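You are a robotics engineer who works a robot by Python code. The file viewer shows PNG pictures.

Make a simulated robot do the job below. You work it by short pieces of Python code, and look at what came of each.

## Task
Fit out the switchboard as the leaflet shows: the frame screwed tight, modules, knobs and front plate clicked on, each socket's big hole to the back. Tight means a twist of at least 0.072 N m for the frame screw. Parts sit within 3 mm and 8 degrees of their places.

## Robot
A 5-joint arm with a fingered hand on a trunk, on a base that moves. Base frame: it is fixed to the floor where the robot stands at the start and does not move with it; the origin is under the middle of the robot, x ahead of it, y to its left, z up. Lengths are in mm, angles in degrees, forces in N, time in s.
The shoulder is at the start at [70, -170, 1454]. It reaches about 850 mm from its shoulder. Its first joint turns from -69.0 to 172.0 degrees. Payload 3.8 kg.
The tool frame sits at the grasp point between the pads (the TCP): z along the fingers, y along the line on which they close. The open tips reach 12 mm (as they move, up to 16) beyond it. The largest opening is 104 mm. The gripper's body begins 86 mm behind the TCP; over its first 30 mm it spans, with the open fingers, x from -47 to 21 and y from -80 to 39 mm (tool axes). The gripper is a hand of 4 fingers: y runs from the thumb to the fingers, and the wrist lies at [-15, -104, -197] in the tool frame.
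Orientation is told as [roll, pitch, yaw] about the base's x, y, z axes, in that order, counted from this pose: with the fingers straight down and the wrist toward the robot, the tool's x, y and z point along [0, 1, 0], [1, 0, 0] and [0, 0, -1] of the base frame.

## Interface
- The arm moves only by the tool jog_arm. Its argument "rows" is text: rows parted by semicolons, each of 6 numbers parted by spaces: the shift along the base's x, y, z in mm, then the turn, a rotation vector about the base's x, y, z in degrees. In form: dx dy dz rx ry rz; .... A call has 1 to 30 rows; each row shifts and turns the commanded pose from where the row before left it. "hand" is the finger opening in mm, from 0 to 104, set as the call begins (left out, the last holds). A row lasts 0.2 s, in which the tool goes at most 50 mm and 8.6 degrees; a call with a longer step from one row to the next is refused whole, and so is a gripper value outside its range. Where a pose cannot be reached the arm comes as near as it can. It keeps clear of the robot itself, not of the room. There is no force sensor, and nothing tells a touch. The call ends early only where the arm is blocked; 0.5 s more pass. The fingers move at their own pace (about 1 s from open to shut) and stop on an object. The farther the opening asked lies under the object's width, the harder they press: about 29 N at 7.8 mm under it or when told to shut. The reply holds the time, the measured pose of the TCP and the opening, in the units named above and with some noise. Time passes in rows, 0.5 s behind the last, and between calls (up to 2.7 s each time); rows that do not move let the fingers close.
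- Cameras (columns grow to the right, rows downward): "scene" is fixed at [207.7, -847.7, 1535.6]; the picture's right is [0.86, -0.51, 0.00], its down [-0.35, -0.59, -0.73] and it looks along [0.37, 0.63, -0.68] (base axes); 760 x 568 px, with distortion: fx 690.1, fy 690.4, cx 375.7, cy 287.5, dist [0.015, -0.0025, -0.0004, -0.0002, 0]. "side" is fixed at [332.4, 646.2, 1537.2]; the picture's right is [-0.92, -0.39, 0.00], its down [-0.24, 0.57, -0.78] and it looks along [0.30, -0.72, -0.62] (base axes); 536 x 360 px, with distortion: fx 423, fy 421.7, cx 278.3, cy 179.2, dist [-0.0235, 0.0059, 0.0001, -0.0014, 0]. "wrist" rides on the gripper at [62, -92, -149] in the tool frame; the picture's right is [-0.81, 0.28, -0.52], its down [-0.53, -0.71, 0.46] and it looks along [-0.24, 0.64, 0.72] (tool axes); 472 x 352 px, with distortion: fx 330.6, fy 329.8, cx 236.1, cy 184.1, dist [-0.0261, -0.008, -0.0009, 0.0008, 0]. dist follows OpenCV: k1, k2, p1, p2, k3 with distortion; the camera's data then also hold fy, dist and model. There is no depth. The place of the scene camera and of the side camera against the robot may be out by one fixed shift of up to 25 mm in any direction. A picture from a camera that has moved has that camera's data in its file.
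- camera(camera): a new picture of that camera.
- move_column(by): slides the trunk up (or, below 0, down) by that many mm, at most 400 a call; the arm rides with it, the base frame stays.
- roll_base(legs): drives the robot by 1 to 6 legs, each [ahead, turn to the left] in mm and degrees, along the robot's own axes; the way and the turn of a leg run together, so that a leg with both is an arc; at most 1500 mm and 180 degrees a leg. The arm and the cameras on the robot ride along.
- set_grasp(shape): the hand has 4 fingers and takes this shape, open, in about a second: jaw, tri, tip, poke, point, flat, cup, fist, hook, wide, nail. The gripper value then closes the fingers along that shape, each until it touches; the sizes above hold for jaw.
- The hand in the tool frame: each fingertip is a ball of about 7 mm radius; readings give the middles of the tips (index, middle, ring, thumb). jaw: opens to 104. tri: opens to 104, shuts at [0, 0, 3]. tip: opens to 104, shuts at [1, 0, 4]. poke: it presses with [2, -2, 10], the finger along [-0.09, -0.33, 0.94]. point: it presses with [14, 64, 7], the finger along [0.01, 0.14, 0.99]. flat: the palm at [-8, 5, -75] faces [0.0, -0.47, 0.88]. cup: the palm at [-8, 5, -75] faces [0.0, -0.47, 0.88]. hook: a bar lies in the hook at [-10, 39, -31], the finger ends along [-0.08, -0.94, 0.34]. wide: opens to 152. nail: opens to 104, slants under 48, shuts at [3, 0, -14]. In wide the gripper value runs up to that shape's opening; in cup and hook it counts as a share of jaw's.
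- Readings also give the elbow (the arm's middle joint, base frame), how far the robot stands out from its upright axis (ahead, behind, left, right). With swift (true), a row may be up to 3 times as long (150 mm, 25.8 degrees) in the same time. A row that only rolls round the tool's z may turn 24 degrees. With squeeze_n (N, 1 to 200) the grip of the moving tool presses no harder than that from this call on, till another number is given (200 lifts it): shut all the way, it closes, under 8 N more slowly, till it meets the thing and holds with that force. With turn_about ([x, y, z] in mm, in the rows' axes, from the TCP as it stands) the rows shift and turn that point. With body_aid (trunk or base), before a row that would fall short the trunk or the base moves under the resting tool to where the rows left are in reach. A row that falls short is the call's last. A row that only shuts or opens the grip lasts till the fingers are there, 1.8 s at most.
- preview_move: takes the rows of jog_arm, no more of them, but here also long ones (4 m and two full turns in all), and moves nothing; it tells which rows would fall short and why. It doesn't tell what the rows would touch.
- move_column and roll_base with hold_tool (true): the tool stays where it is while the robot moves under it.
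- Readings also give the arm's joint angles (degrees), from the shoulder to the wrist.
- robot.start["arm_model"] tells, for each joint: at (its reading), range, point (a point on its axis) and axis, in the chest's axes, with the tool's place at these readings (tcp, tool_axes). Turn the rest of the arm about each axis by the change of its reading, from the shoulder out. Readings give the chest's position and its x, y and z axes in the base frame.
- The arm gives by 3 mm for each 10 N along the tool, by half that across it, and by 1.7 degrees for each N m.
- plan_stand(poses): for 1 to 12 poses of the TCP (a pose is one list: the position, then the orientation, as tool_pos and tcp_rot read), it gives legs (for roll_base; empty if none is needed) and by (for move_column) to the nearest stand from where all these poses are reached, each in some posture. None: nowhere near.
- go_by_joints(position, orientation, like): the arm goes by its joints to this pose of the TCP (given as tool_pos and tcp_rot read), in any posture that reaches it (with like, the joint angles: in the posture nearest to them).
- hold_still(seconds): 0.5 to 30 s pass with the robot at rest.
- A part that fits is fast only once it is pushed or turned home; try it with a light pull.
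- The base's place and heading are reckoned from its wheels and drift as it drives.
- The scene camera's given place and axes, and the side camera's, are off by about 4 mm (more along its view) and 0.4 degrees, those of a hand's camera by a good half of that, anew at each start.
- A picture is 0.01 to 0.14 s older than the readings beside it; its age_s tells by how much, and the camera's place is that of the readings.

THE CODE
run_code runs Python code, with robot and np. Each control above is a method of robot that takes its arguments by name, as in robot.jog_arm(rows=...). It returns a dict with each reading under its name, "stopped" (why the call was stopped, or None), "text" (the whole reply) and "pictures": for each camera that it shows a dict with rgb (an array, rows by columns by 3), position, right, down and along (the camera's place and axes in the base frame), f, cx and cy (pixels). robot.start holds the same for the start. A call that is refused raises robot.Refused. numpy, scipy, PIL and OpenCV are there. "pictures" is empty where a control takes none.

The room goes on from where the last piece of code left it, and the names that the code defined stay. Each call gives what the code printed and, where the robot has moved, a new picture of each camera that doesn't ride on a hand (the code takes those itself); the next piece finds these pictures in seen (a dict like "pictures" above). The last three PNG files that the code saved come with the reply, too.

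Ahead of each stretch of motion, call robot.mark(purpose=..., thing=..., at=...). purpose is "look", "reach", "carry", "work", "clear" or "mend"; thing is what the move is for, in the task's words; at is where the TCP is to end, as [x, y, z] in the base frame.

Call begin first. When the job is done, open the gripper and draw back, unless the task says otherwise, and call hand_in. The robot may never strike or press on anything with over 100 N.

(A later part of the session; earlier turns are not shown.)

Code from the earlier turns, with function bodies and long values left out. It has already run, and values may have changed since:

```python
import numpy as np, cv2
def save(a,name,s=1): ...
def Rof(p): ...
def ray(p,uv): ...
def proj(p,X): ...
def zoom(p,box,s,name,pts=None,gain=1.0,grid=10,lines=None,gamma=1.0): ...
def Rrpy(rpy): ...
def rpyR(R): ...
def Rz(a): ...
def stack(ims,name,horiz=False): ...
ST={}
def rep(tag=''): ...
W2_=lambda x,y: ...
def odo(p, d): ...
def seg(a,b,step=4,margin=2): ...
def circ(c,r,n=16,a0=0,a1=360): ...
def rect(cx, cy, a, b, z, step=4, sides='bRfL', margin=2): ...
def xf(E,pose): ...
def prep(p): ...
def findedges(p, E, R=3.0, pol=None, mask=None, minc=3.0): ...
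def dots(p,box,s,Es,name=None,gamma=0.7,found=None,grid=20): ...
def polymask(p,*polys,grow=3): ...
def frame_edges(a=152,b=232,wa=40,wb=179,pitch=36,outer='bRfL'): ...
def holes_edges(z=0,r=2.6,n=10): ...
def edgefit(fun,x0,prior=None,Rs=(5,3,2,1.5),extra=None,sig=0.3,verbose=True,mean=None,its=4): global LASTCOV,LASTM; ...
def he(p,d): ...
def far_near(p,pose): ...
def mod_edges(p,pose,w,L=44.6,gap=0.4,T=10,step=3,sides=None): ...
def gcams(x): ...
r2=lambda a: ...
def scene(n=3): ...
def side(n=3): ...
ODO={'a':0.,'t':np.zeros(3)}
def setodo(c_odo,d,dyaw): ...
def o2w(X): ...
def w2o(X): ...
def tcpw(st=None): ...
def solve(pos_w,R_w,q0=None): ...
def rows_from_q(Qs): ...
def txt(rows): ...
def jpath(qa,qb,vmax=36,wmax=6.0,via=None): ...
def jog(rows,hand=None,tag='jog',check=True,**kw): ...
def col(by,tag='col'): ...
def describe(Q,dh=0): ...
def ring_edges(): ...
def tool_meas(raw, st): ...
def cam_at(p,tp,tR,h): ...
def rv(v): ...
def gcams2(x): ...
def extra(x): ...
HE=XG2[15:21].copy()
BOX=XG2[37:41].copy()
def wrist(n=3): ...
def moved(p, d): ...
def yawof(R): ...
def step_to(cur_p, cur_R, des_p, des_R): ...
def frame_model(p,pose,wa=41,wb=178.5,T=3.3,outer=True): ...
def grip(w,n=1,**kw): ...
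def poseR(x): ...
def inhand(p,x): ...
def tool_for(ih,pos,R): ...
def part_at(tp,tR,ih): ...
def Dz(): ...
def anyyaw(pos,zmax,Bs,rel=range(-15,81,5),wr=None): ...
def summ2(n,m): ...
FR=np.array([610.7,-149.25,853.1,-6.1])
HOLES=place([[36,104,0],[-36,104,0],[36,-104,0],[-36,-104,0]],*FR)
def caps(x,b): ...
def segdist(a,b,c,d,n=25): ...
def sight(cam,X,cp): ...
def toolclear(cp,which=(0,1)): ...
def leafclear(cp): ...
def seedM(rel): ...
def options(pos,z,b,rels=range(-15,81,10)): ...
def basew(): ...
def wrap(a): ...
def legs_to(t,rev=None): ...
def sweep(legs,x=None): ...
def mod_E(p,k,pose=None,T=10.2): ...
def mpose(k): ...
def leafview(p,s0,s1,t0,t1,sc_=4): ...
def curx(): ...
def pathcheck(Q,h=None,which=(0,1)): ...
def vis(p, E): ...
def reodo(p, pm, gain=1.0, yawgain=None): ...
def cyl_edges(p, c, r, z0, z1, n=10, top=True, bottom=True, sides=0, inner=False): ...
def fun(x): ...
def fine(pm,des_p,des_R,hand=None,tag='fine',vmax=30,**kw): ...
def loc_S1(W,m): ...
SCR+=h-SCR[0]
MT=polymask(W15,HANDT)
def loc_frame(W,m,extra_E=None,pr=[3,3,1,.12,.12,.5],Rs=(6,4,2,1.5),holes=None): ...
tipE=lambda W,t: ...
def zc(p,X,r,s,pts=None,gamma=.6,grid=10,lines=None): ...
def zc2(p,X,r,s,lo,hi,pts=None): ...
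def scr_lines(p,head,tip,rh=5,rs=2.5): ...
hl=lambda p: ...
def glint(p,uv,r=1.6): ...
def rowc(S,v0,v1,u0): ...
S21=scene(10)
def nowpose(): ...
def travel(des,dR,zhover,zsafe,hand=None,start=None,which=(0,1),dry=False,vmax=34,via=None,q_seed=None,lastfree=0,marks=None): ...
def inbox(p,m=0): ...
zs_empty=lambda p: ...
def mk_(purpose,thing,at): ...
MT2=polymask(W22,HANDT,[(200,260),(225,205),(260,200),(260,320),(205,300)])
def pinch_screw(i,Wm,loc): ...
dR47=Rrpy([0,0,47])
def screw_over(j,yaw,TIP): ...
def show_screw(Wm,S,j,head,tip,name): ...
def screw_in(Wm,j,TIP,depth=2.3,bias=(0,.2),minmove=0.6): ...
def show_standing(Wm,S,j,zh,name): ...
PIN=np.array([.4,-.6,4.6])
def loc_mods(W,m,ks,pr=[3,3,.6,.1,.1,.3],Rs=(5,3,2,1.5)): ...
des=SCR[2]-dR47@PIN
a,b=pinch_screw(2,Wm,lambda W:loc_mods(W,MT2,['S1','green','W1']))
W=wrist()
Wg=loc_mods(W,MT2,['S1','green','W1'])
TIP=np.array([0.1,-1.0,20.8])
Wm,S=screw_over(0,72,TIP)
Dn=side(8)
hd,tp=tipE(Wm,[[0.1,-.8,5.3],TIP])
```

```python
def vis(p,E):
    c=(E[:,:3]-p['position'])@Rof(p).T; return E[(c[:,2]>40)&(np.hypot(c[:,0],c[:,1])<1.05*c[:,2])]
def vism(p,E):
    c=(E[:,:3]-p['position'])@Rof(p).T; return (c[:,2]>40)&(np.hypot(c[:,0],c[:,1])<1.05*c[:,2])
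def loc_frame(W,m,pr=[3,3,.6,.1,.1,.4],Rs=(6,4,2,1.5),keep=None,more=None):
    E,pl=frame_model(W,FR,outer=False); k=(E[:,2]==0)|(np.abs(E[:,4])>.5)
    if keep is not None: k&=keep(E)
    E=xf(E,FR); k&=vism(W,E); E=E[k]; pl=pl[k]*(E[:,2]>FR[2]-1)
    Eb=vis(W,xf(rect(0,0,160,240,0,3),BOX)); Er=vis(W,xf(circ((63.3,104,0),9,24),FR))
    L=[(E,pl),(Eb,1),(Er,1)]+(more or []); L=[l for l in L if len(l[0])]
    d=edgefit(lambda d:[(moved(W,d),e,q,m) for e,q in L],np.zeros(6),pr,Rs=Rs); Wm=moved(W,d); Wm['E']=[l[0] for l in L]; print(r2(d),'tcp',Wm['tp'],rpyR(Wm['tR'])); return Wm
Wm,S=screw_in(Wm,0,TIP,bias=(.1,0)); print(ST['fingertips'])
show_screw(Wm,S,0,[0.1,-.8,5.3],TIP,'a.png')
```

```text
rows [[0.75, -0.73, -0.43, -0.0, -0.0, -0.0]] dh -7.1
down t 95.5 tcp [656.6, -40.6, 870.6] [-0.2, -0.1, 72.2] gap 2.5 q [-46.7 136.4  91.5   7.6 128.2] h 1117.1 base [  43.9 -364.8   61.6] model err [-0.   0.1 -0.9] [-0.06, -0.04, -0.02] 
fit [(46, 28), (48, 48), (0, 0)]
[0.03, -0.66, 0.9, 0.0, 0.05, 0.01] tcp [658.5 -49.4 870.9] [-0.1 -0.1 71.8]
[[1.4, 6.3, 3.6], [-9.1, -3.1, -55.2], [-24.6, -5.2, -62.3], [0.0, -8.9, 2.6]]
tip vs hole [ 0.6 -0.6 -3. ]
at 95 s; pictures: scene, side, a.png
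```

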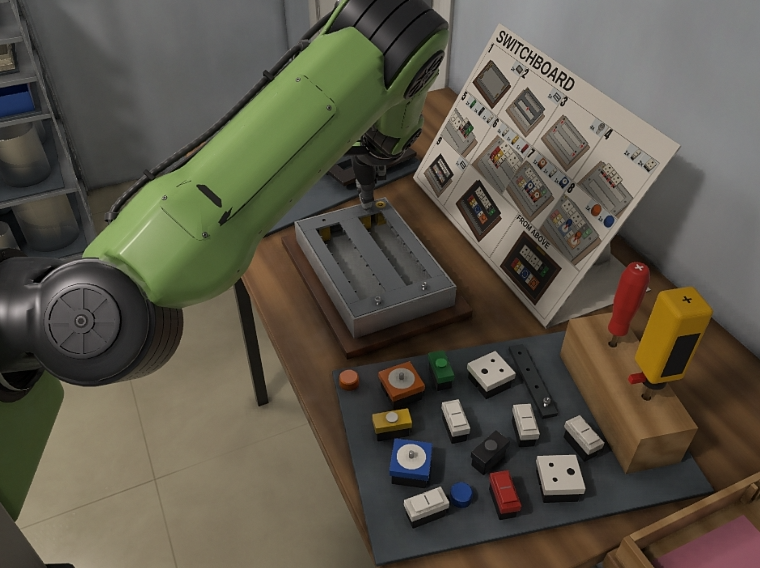

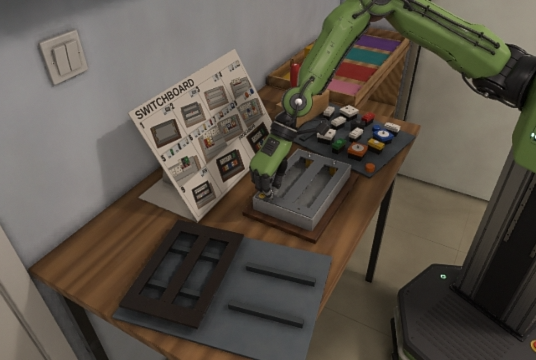

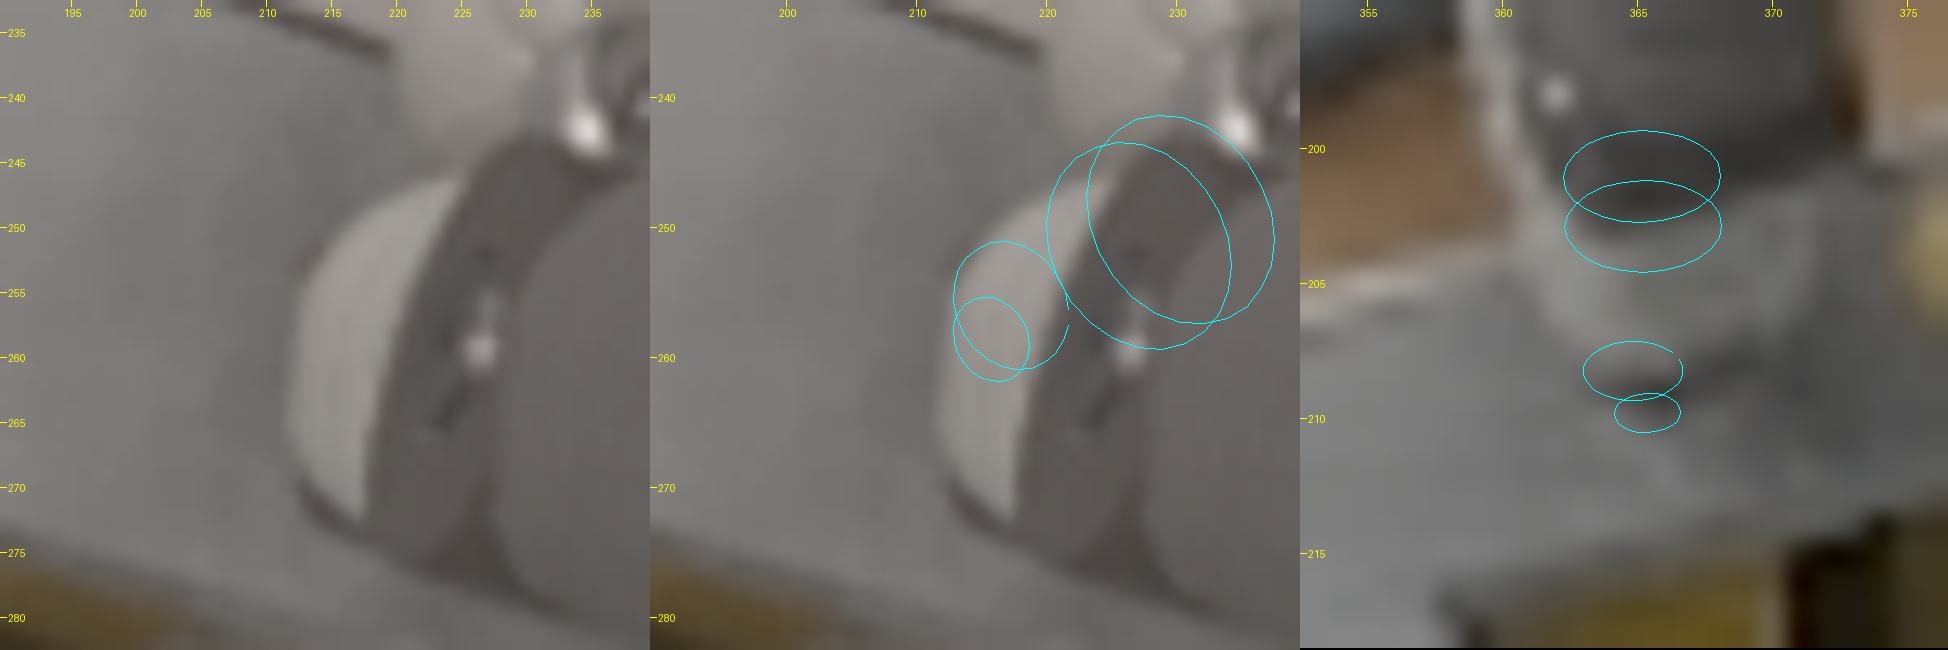

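```python
Dn=side(10); W=wrist(6); Wm['rgb']=W['rgb']
hd,tp=tipE(Wm,[[1.0,0.5,-6.9],[1.0,-1.3,8.6]])
stack([zc(Wm,hd,18,18,None,gamma=.55,grid=5),zc(Wm,hd,18,18,None,gamma=.55,lines=scr_lines(Wm,hd,tp,4.7,2.3)),zc(Dn,tp+[0,0,3],10,30,lines=[proj(Dn,circ(HOLES[0],3,24)[:,:3])]+scr_lines(Dn,hd,tp,4.7,2),grid=5)],'b.png',True)
```

```text
at 95 s; pictures: b.png
```

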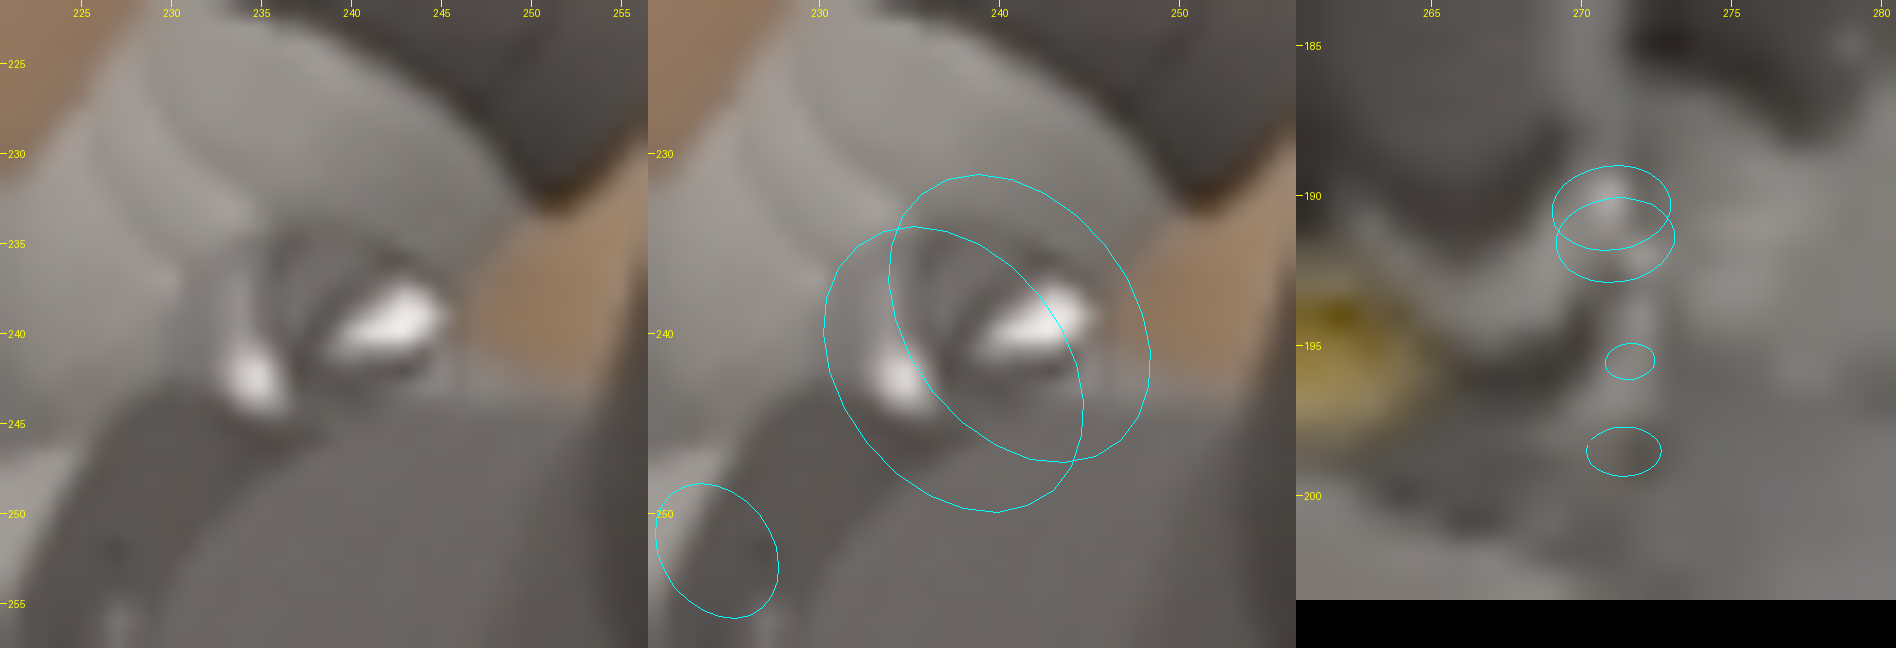

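```python
robot.mark(**mk_('mend','frame screw',Wm['tp']-[0,0,5]))
col(865.9-Wm['tp'][2]); grip(7,squeeze_n=2); rep()
W=wrist(6); Wm=loc_frame(W,MT); Dn=side(10); S=scene(8)
hd,tp=tipE(Wm,[[1.0,-.5,-6],[1.0,-1.,9.5]]); print(tp-HOLES[0])
hl0=lambda p,j:[proj(p,circ(HOLES[j],3,24)[:,:3])]
stack([zc(Wm,hd-[0,0,8],22,14,None,gamma=.55,grid=5),zc(Wm,hd-[0,0,8],22,14,None,gamma=.55,lines=hl0(Wm,0)+scr_lines(Wm,hd,tp,4.7,2.3)),zc(Dn,tp+[0,0,3],10,30,lines=hl0(Dn,0)+scr_lines(Dn,hd,tp,4.7,2),grid=5)],'b.png',True)
```

```text
grip 7 gap 5.4 tips [[1.9, 6.8, 3.4], [-9.1, -3.1, -55.2], [-24.6, -5.2, -62.3], [0.6, -9.2, 2.0]] t 96.8
 t 96.8 tcp [653.8, -39.9, 864.3] [-0.3, -0.1, 72.2] gap 5.4 q [-46.7 136.5  91.6   7.5 128.3] h 1112.6 base [  43.2 -363.3   61.6] model err [-1.5 -1.2 -2.8] [-0.08, -0.13, -0.02] 
fit [(47, 29), (48, 48), (0, 0)]
[1.1, -0.54, 1.1, -0.0, 0.06, 0.05] tcp [657.9 -49.1 866.1] [-0.1 -0.1 71.8]
[-0.9 -0.1  3.5]
at 98 s; pictures: scene, side, b.png
```

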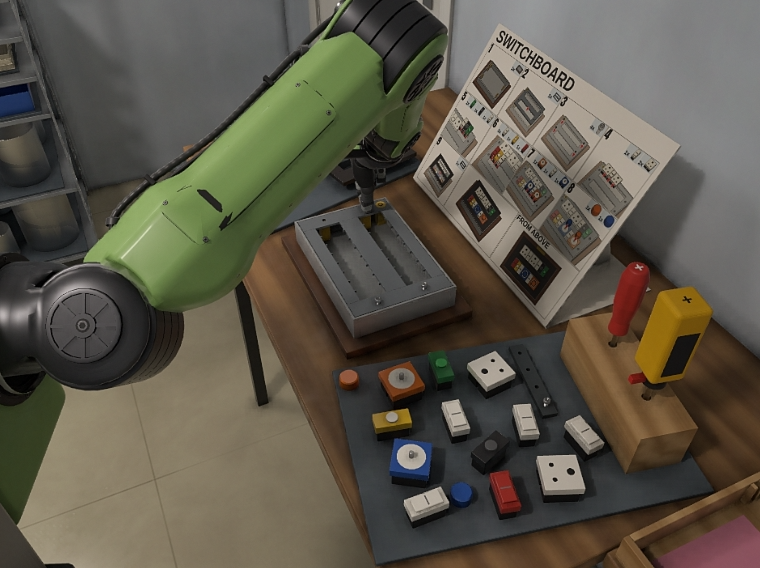

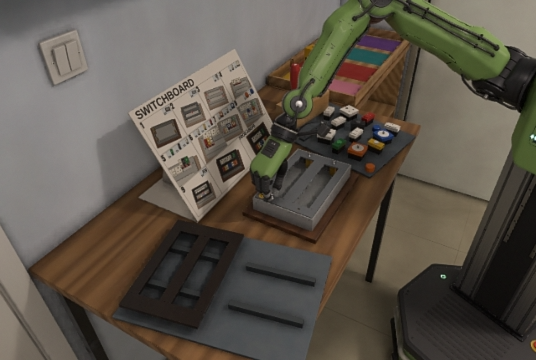

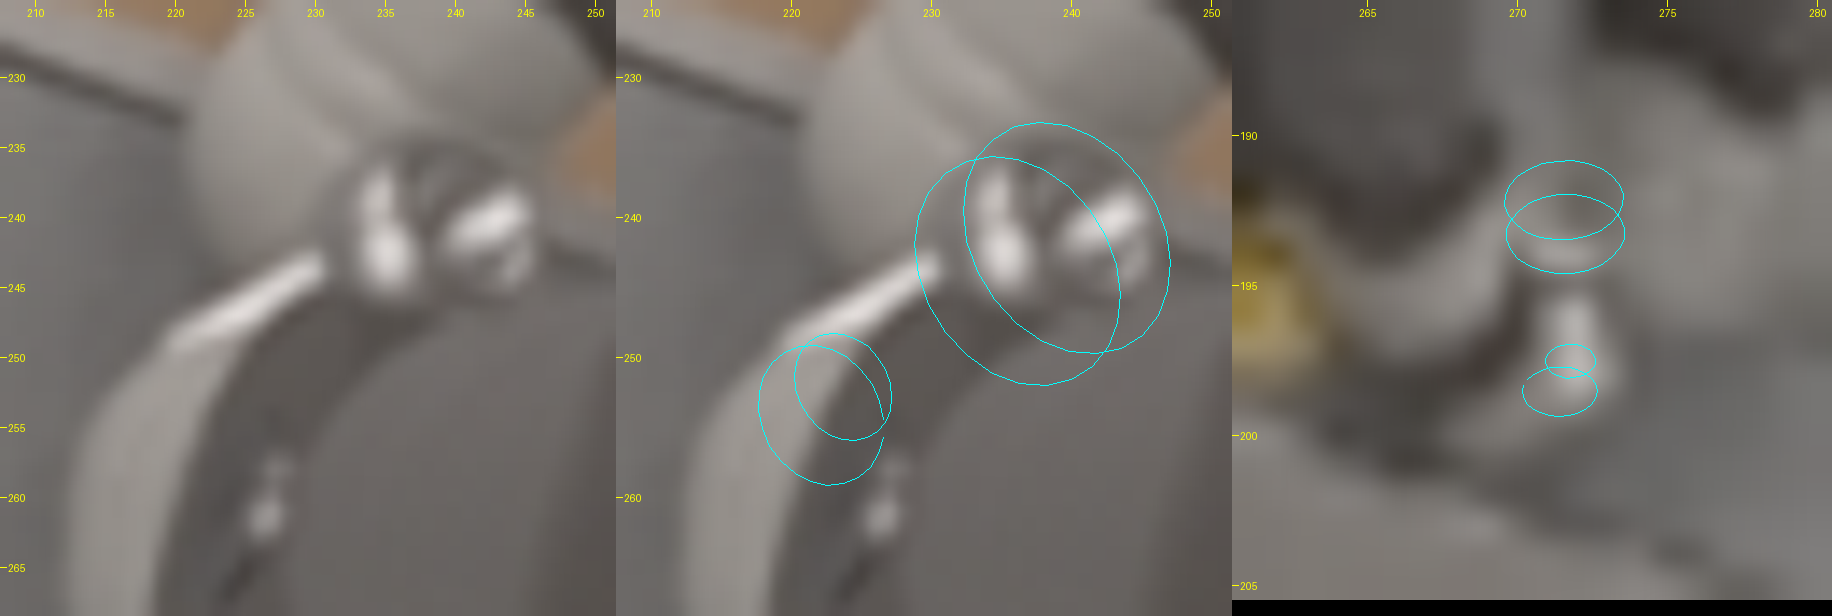

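```python
TIP=np.array([1.75,.25,10.5])
dv=HOLES[0]+[0,.1,0]-tipE(Wm,TIP); print(dv)
jog([np.r_[Rz(-ODO['a'])@[dv[0],dv[1],0],0,0,0]]); rep()
W=wrist(6); Wm=loc_frame(W,MT); Dn=side(10)
hd,tp=tipE(Wm,[[1.2,.25,-5.5],TIP]); print(tp-HOLES[0])
stack([zc(Wm,hd-[0,0,8],22,14,None,gamma=.55,lines=hl0(Wm,0)+scr_lines(Wm,hd,tp,4.7,2.3)),zc(Dn,tp+[0,0,3],10,30,lines=hl0(Dn,0)+scr_lines(Dn,hd,tp,4.7,2),grid=5)],'b.png',True)
```

```text
[ 1.2 -1.3 -2.5]
 t 99.1 tcp [654.4, -40.5, 864.7] [-0.2, 0.0, 72.2] gap 5.1 q [-46.8 136.4  91.3   7.9 128.3] h 1112.6 base [  42.7 -363.4   61.6] model err [-1.3 -0.9 -2.3] [-0.05, -0.16, 0.01] 
fit [(48, 30), (48, 48), (0, 0)]
[1.19, -0.35, 1.35, -0.01, 0.06, 0.09] tcp [658.5 -49.7 866.5] [-0.1  0.1 71.8]
[-0.6  0.8  2.9]
at 99 s; pictures: scene, side, b.png
```

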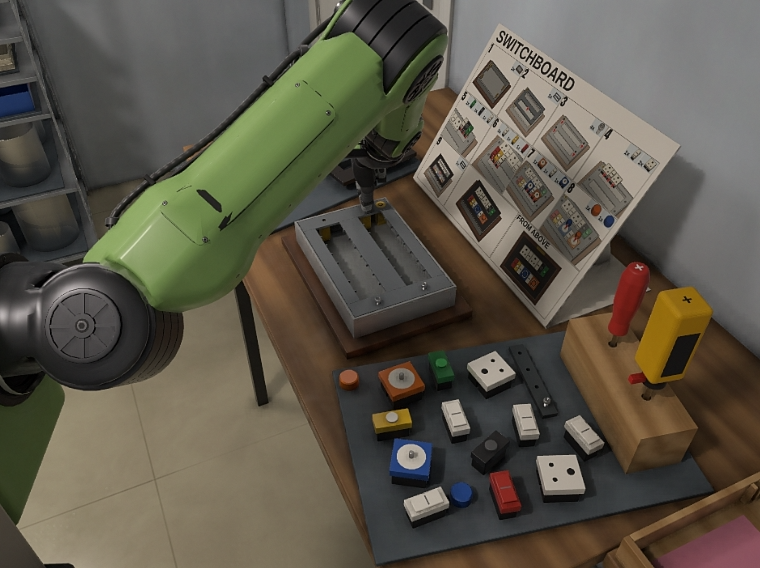

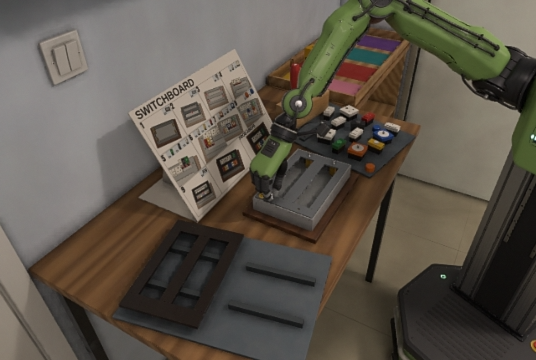

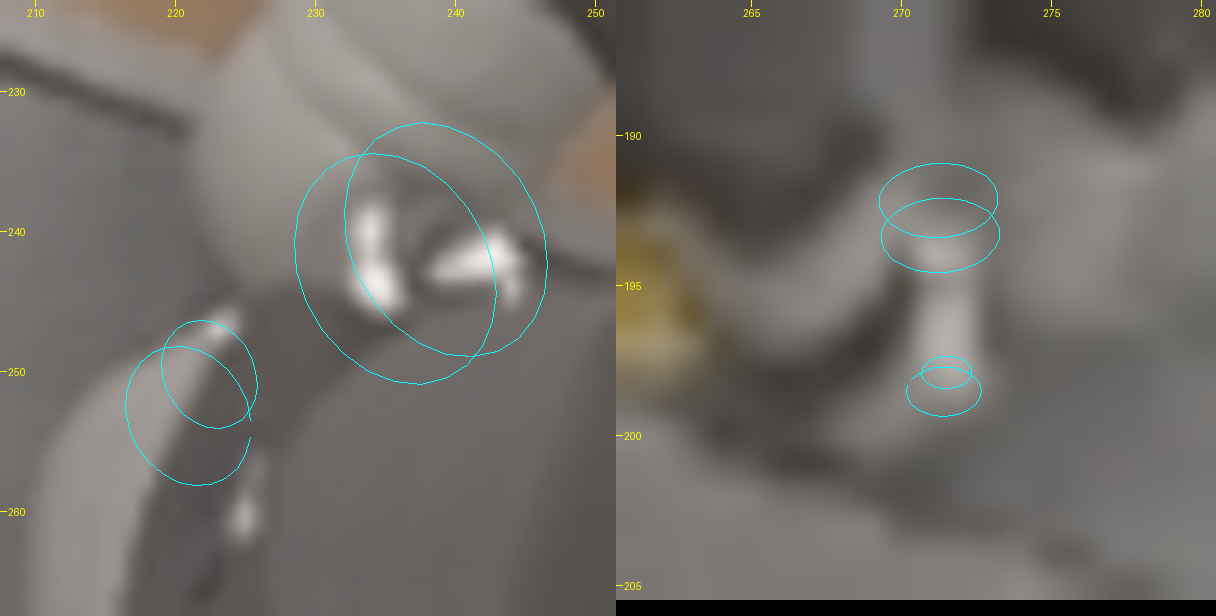

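```python
col(1.6); rep(); print(ST['fingertips'])
W=wrist(6); Wm=loc_frame(W,MT); Dn=side(10); S=scene(8)
hd,tp=tipE(Wm,[[1.2,.25,-5.5],TIP]); print(tp-HOLES[0])
stack([zc(Wm,hd-[0,0,8],22,14,None,gamma=.55,grid=5),zc(Wm,hd-[0,0,8],22,14,None,gamma=.55,lines=hl0(Wm,0)+scr_lines(Wm,hd,tp,4.7,2.3)),zc(Dn,tp+[0,0,3],10,30,lines=hl0(Dn,0)+scr_lines(Dn,hd,tp,4.7,2),grid=5)],'b.png',True)
```

```text
t 99.9 tcp [657.7, -41.7, 866.0] [-0.1, -0.2, 72.3] gap 8.8 q [-46.6 136.2  91.4   7.9 128. ] h 1112.5 base [  43.2 -363.2   61.6] model err [ 1.4 -1.9 -1.4] [0.03, -0.09, -0.03] 
[[0.3, 8.1, 4.0], [-8.4, -3.5, -53.7], [-25.1, -6.1, -59.4], [0.3, -10.2, 2.1]]
fit [(47, 32), (46, 46), (0, 0)]
[0.12, -0.37, 0.57, -0.02, -0.01, 0.0] tcp [659.5 -50.3 866.9] [-0.  -0.1 71.8]
[0.4 0.2 3.3]
at 100 s; pictures: scene, side, b.png
```

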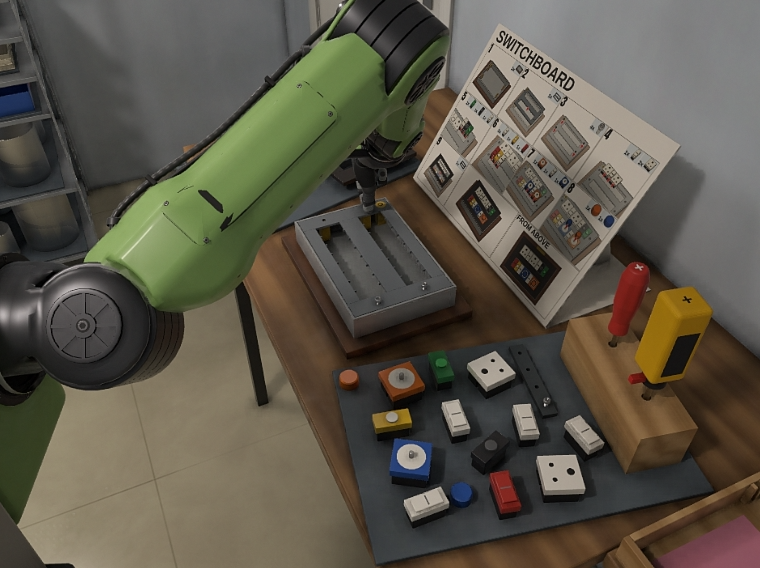

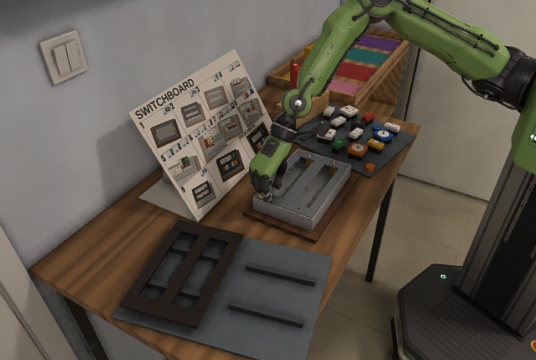

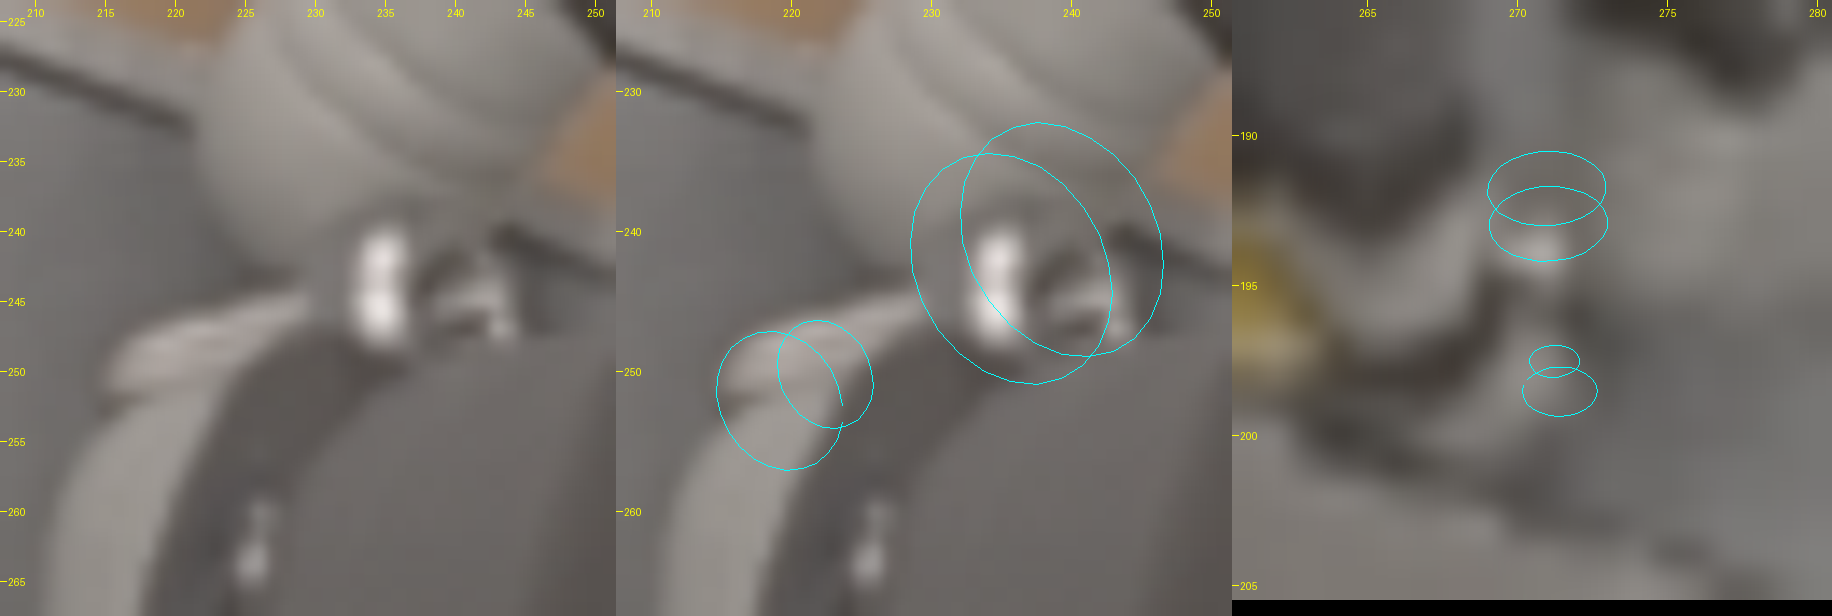

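```python
grip(0,squeeze_n=2); rep()
W=wrist(8); Wm=loc_frame(W,MT); Dn=side(10); S=scene(8)
def tool_pt(W,uv,y):
    ct=cam_at(W,np.zeros(3),np.eye(3),HE); d=ray(ct,uv)[0]; o=ct['position']; return o+d*(y-o[1])/d[1]
hd,tp=tipE(Wm,[[-.1,-.85,-4],[4.3,-.8,11.3]]); print(tp-HOLES[0])
stack([zc(Wm,hd-[0,0,8],22,14,None,gamma=.55,grid=5),zc(Wm,hd-[0,0,8],22,14,None,gamma=.55,lines=hl0(Wm,0)+scr_lines(Wm,hd,tp,4.7,2.1)),zc(Dn,tp+[0,0,3],10,30,lines=hl0(Dn,0)+scr_lines(Dn,hd,tp,4.7,2),grid=5)],'b.png',True)
zc(S,tp+[0,0,3],12,25,lines=hl0(S,0)+scr_lines(S,hd,tp,4.7,2),grid=5).save('a.png')
```

```text
grip 0 gap 0.3 tips [[2.3, 0.9, 2.7], [-8.2, -3.0, -48.7], [-24.9, -7.0, -57.1], [-0.6, -7.5, 3.2]] t 100.9
 t 100.9 tcp [657.8, -41.4, 866.3] [-0.2, -0.2, 72.3] gap 0.3 q [-46.6 136.2  91.4   7.8 128. ] h 1112.6 base [  43.2 -363.3   61.6] model err [ 1.1 -1.7 -1.2] [-0.04, -0.11, 0.02] 
fit [(47, 36), (46, 46), (0, 0)]
[-0.01, -0.41, 0.56, -0.01, -0.0, -0.0] tcp [659.4 -50.1 867.1] [-0.1 -0.1 71.8]
[-2.4  0.1  2.7]
at 101 s; pictures: scene, side, b.png, a.png
```

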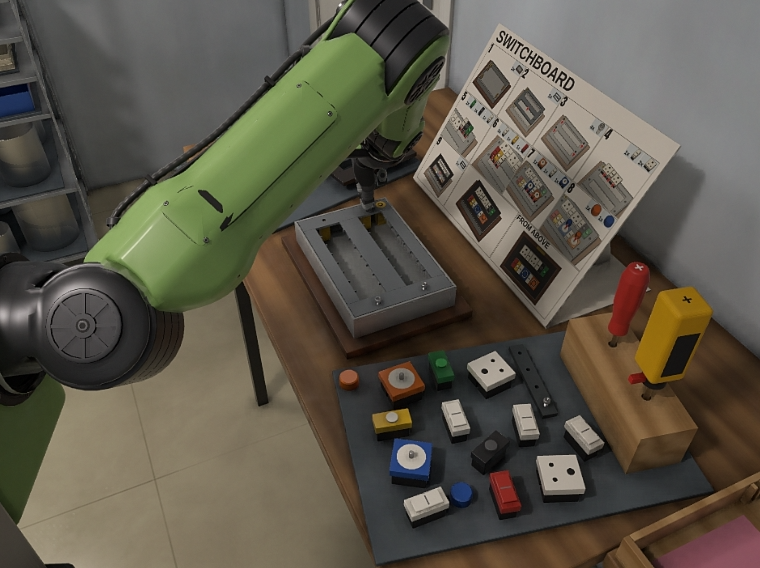

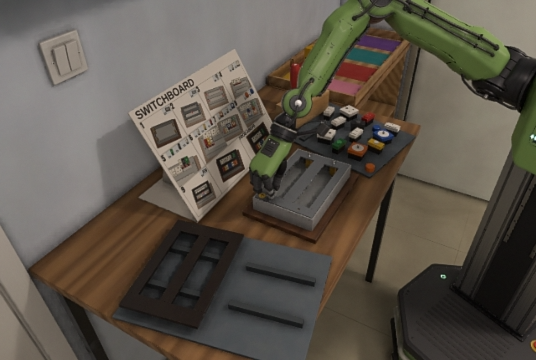

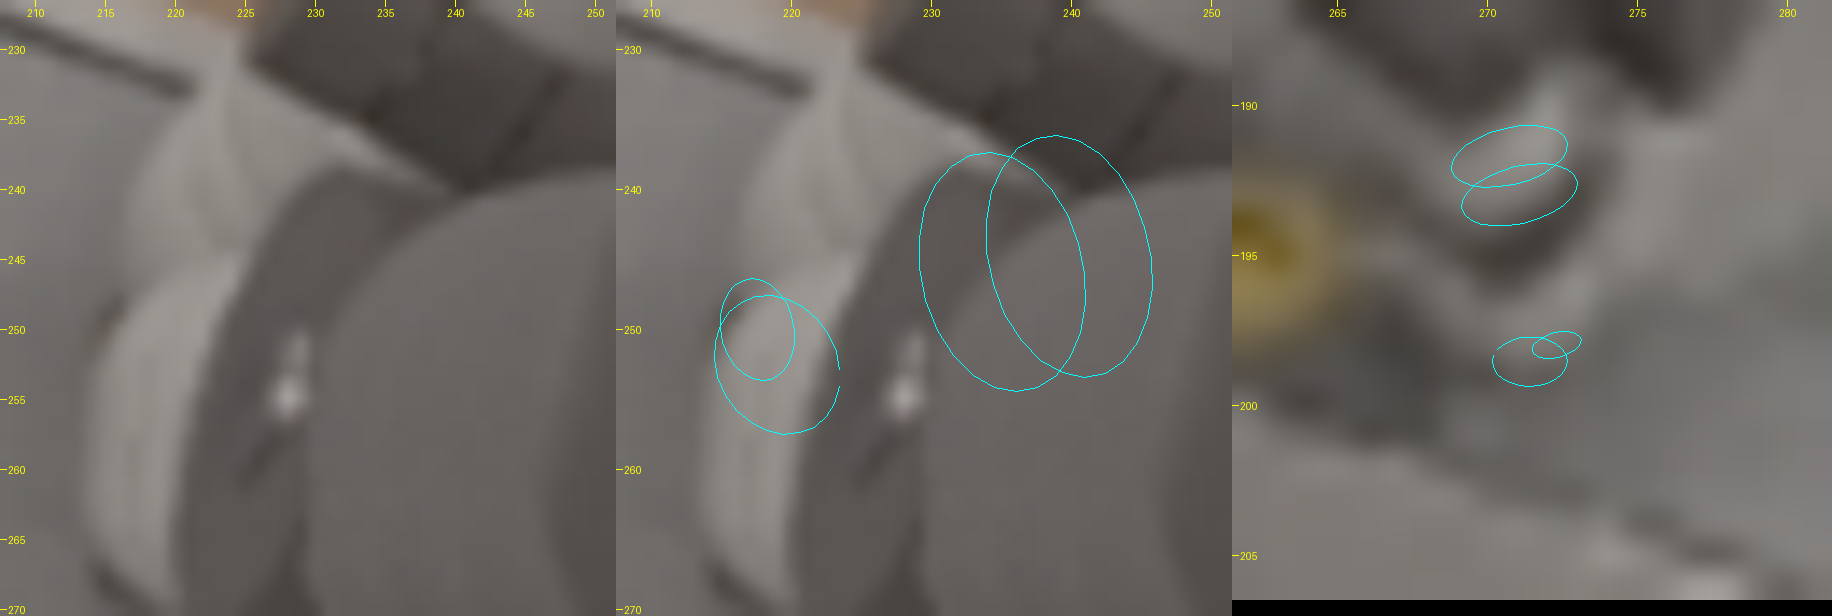

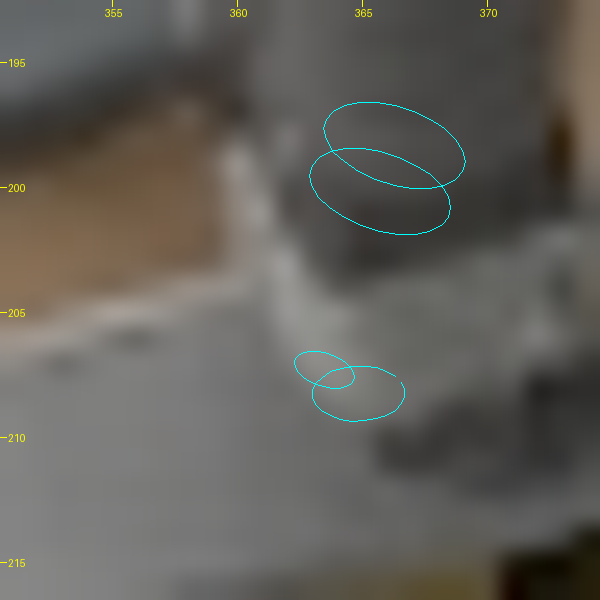

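```python
save(np.clip(255*(Wm['rgb']/255)**.7,0,255),'w.png',2.6)
Sd=np.abs(S['rgb']-S21['rgb']).mean(2)
stack([zoom(S,(280,150,480,350),5,None,gamma=.7),zoom(Dn,(235,150,345,245),9,None,gamma=.7)],'a.png',True)
```

```text
at 101 s; pictures: w.png, a.png
```

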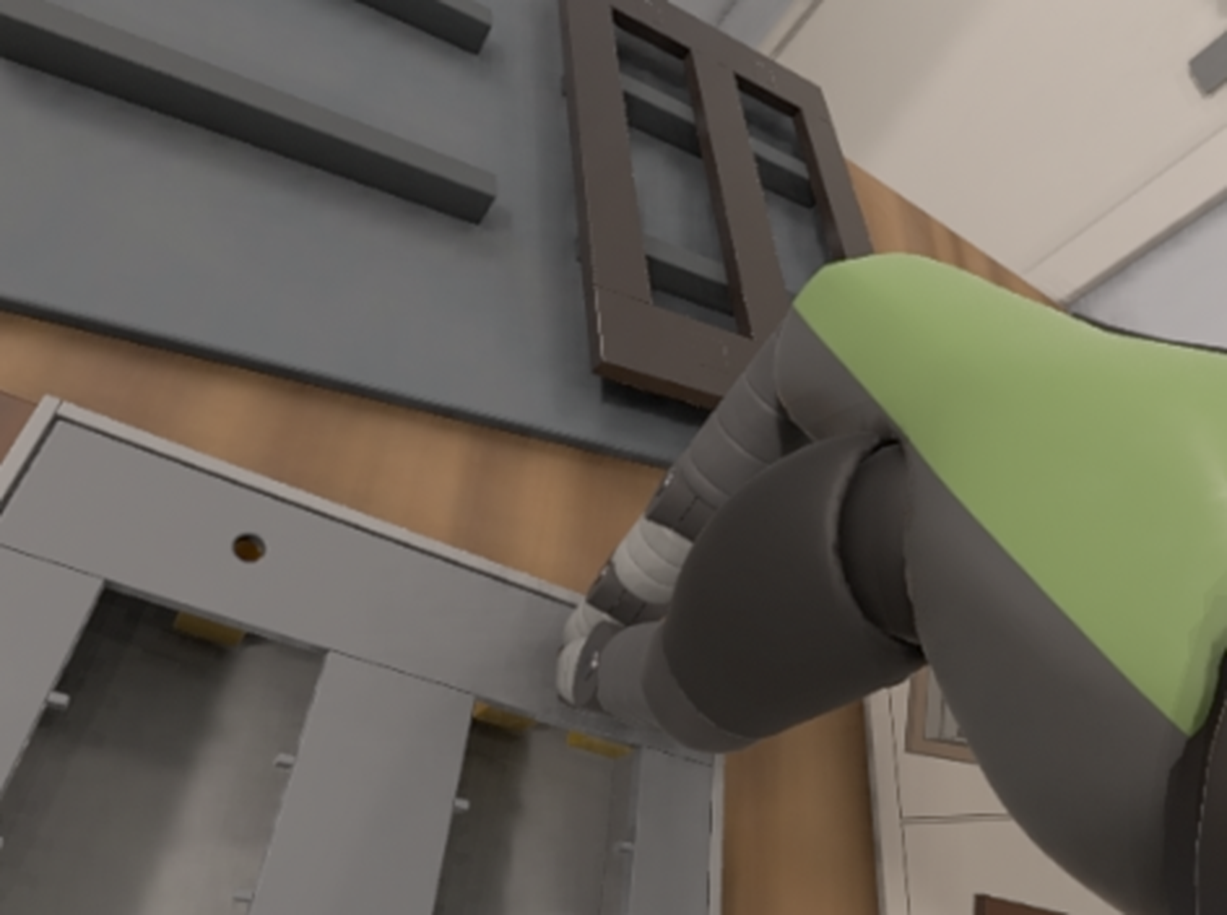

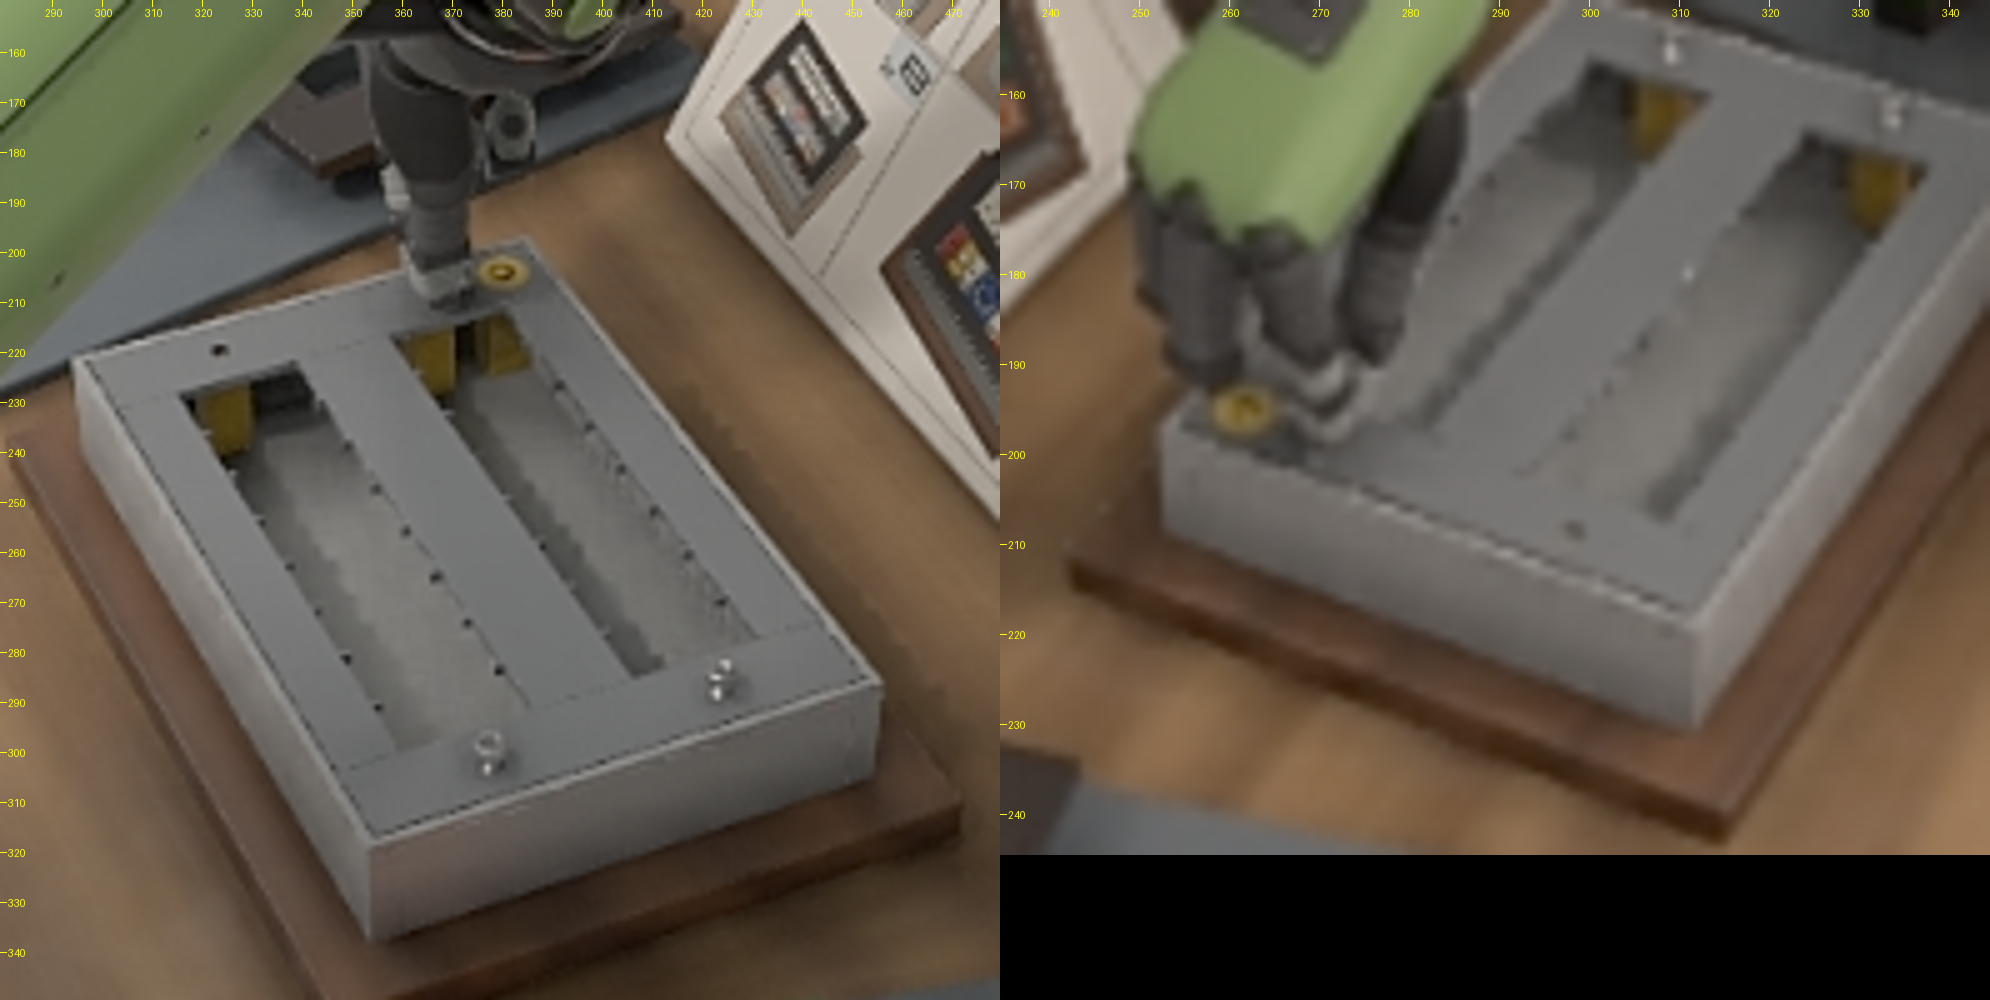

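```python
Sprev=S; Dprev=Dn
robot.mark(**mk_('mend','frame screw',Wm['tp']+[0,0,70]))
col(70); rep(); print(ST['fingertips'])
W=wrist(4); S=scene(8); Dn=side(8)
save(np.clip(255*(W['rgb']/255)**.7,0,255),'w.png',2.6)
stack([zoom(S,(280,150,480,350),5,None,gamma=.7),zoom(Dn,(215,150,325,245),9,None,gamma=.7)],'a.png',True)
```

```text
t 102.3 tcp [657.3, -40.5, 936.8] [-0.2, -0.1, 72.2] gap 0.3 q [-46.7 136.3  91.3   7.8 128.1] h 1180.9 base [  44.1 -364.7   61.6] model err [-0.5  0.4  1.5] [-0.07, -0.07, -0.03] 
[[1.9, 3.5, 4.3], [-9.4, -4.8, -51.3], [-24.4, -6.7, -59.0], [-0.2, -3.6, 2.7]]
at 102 s; pictures: scene, side, w.png, a.png
```

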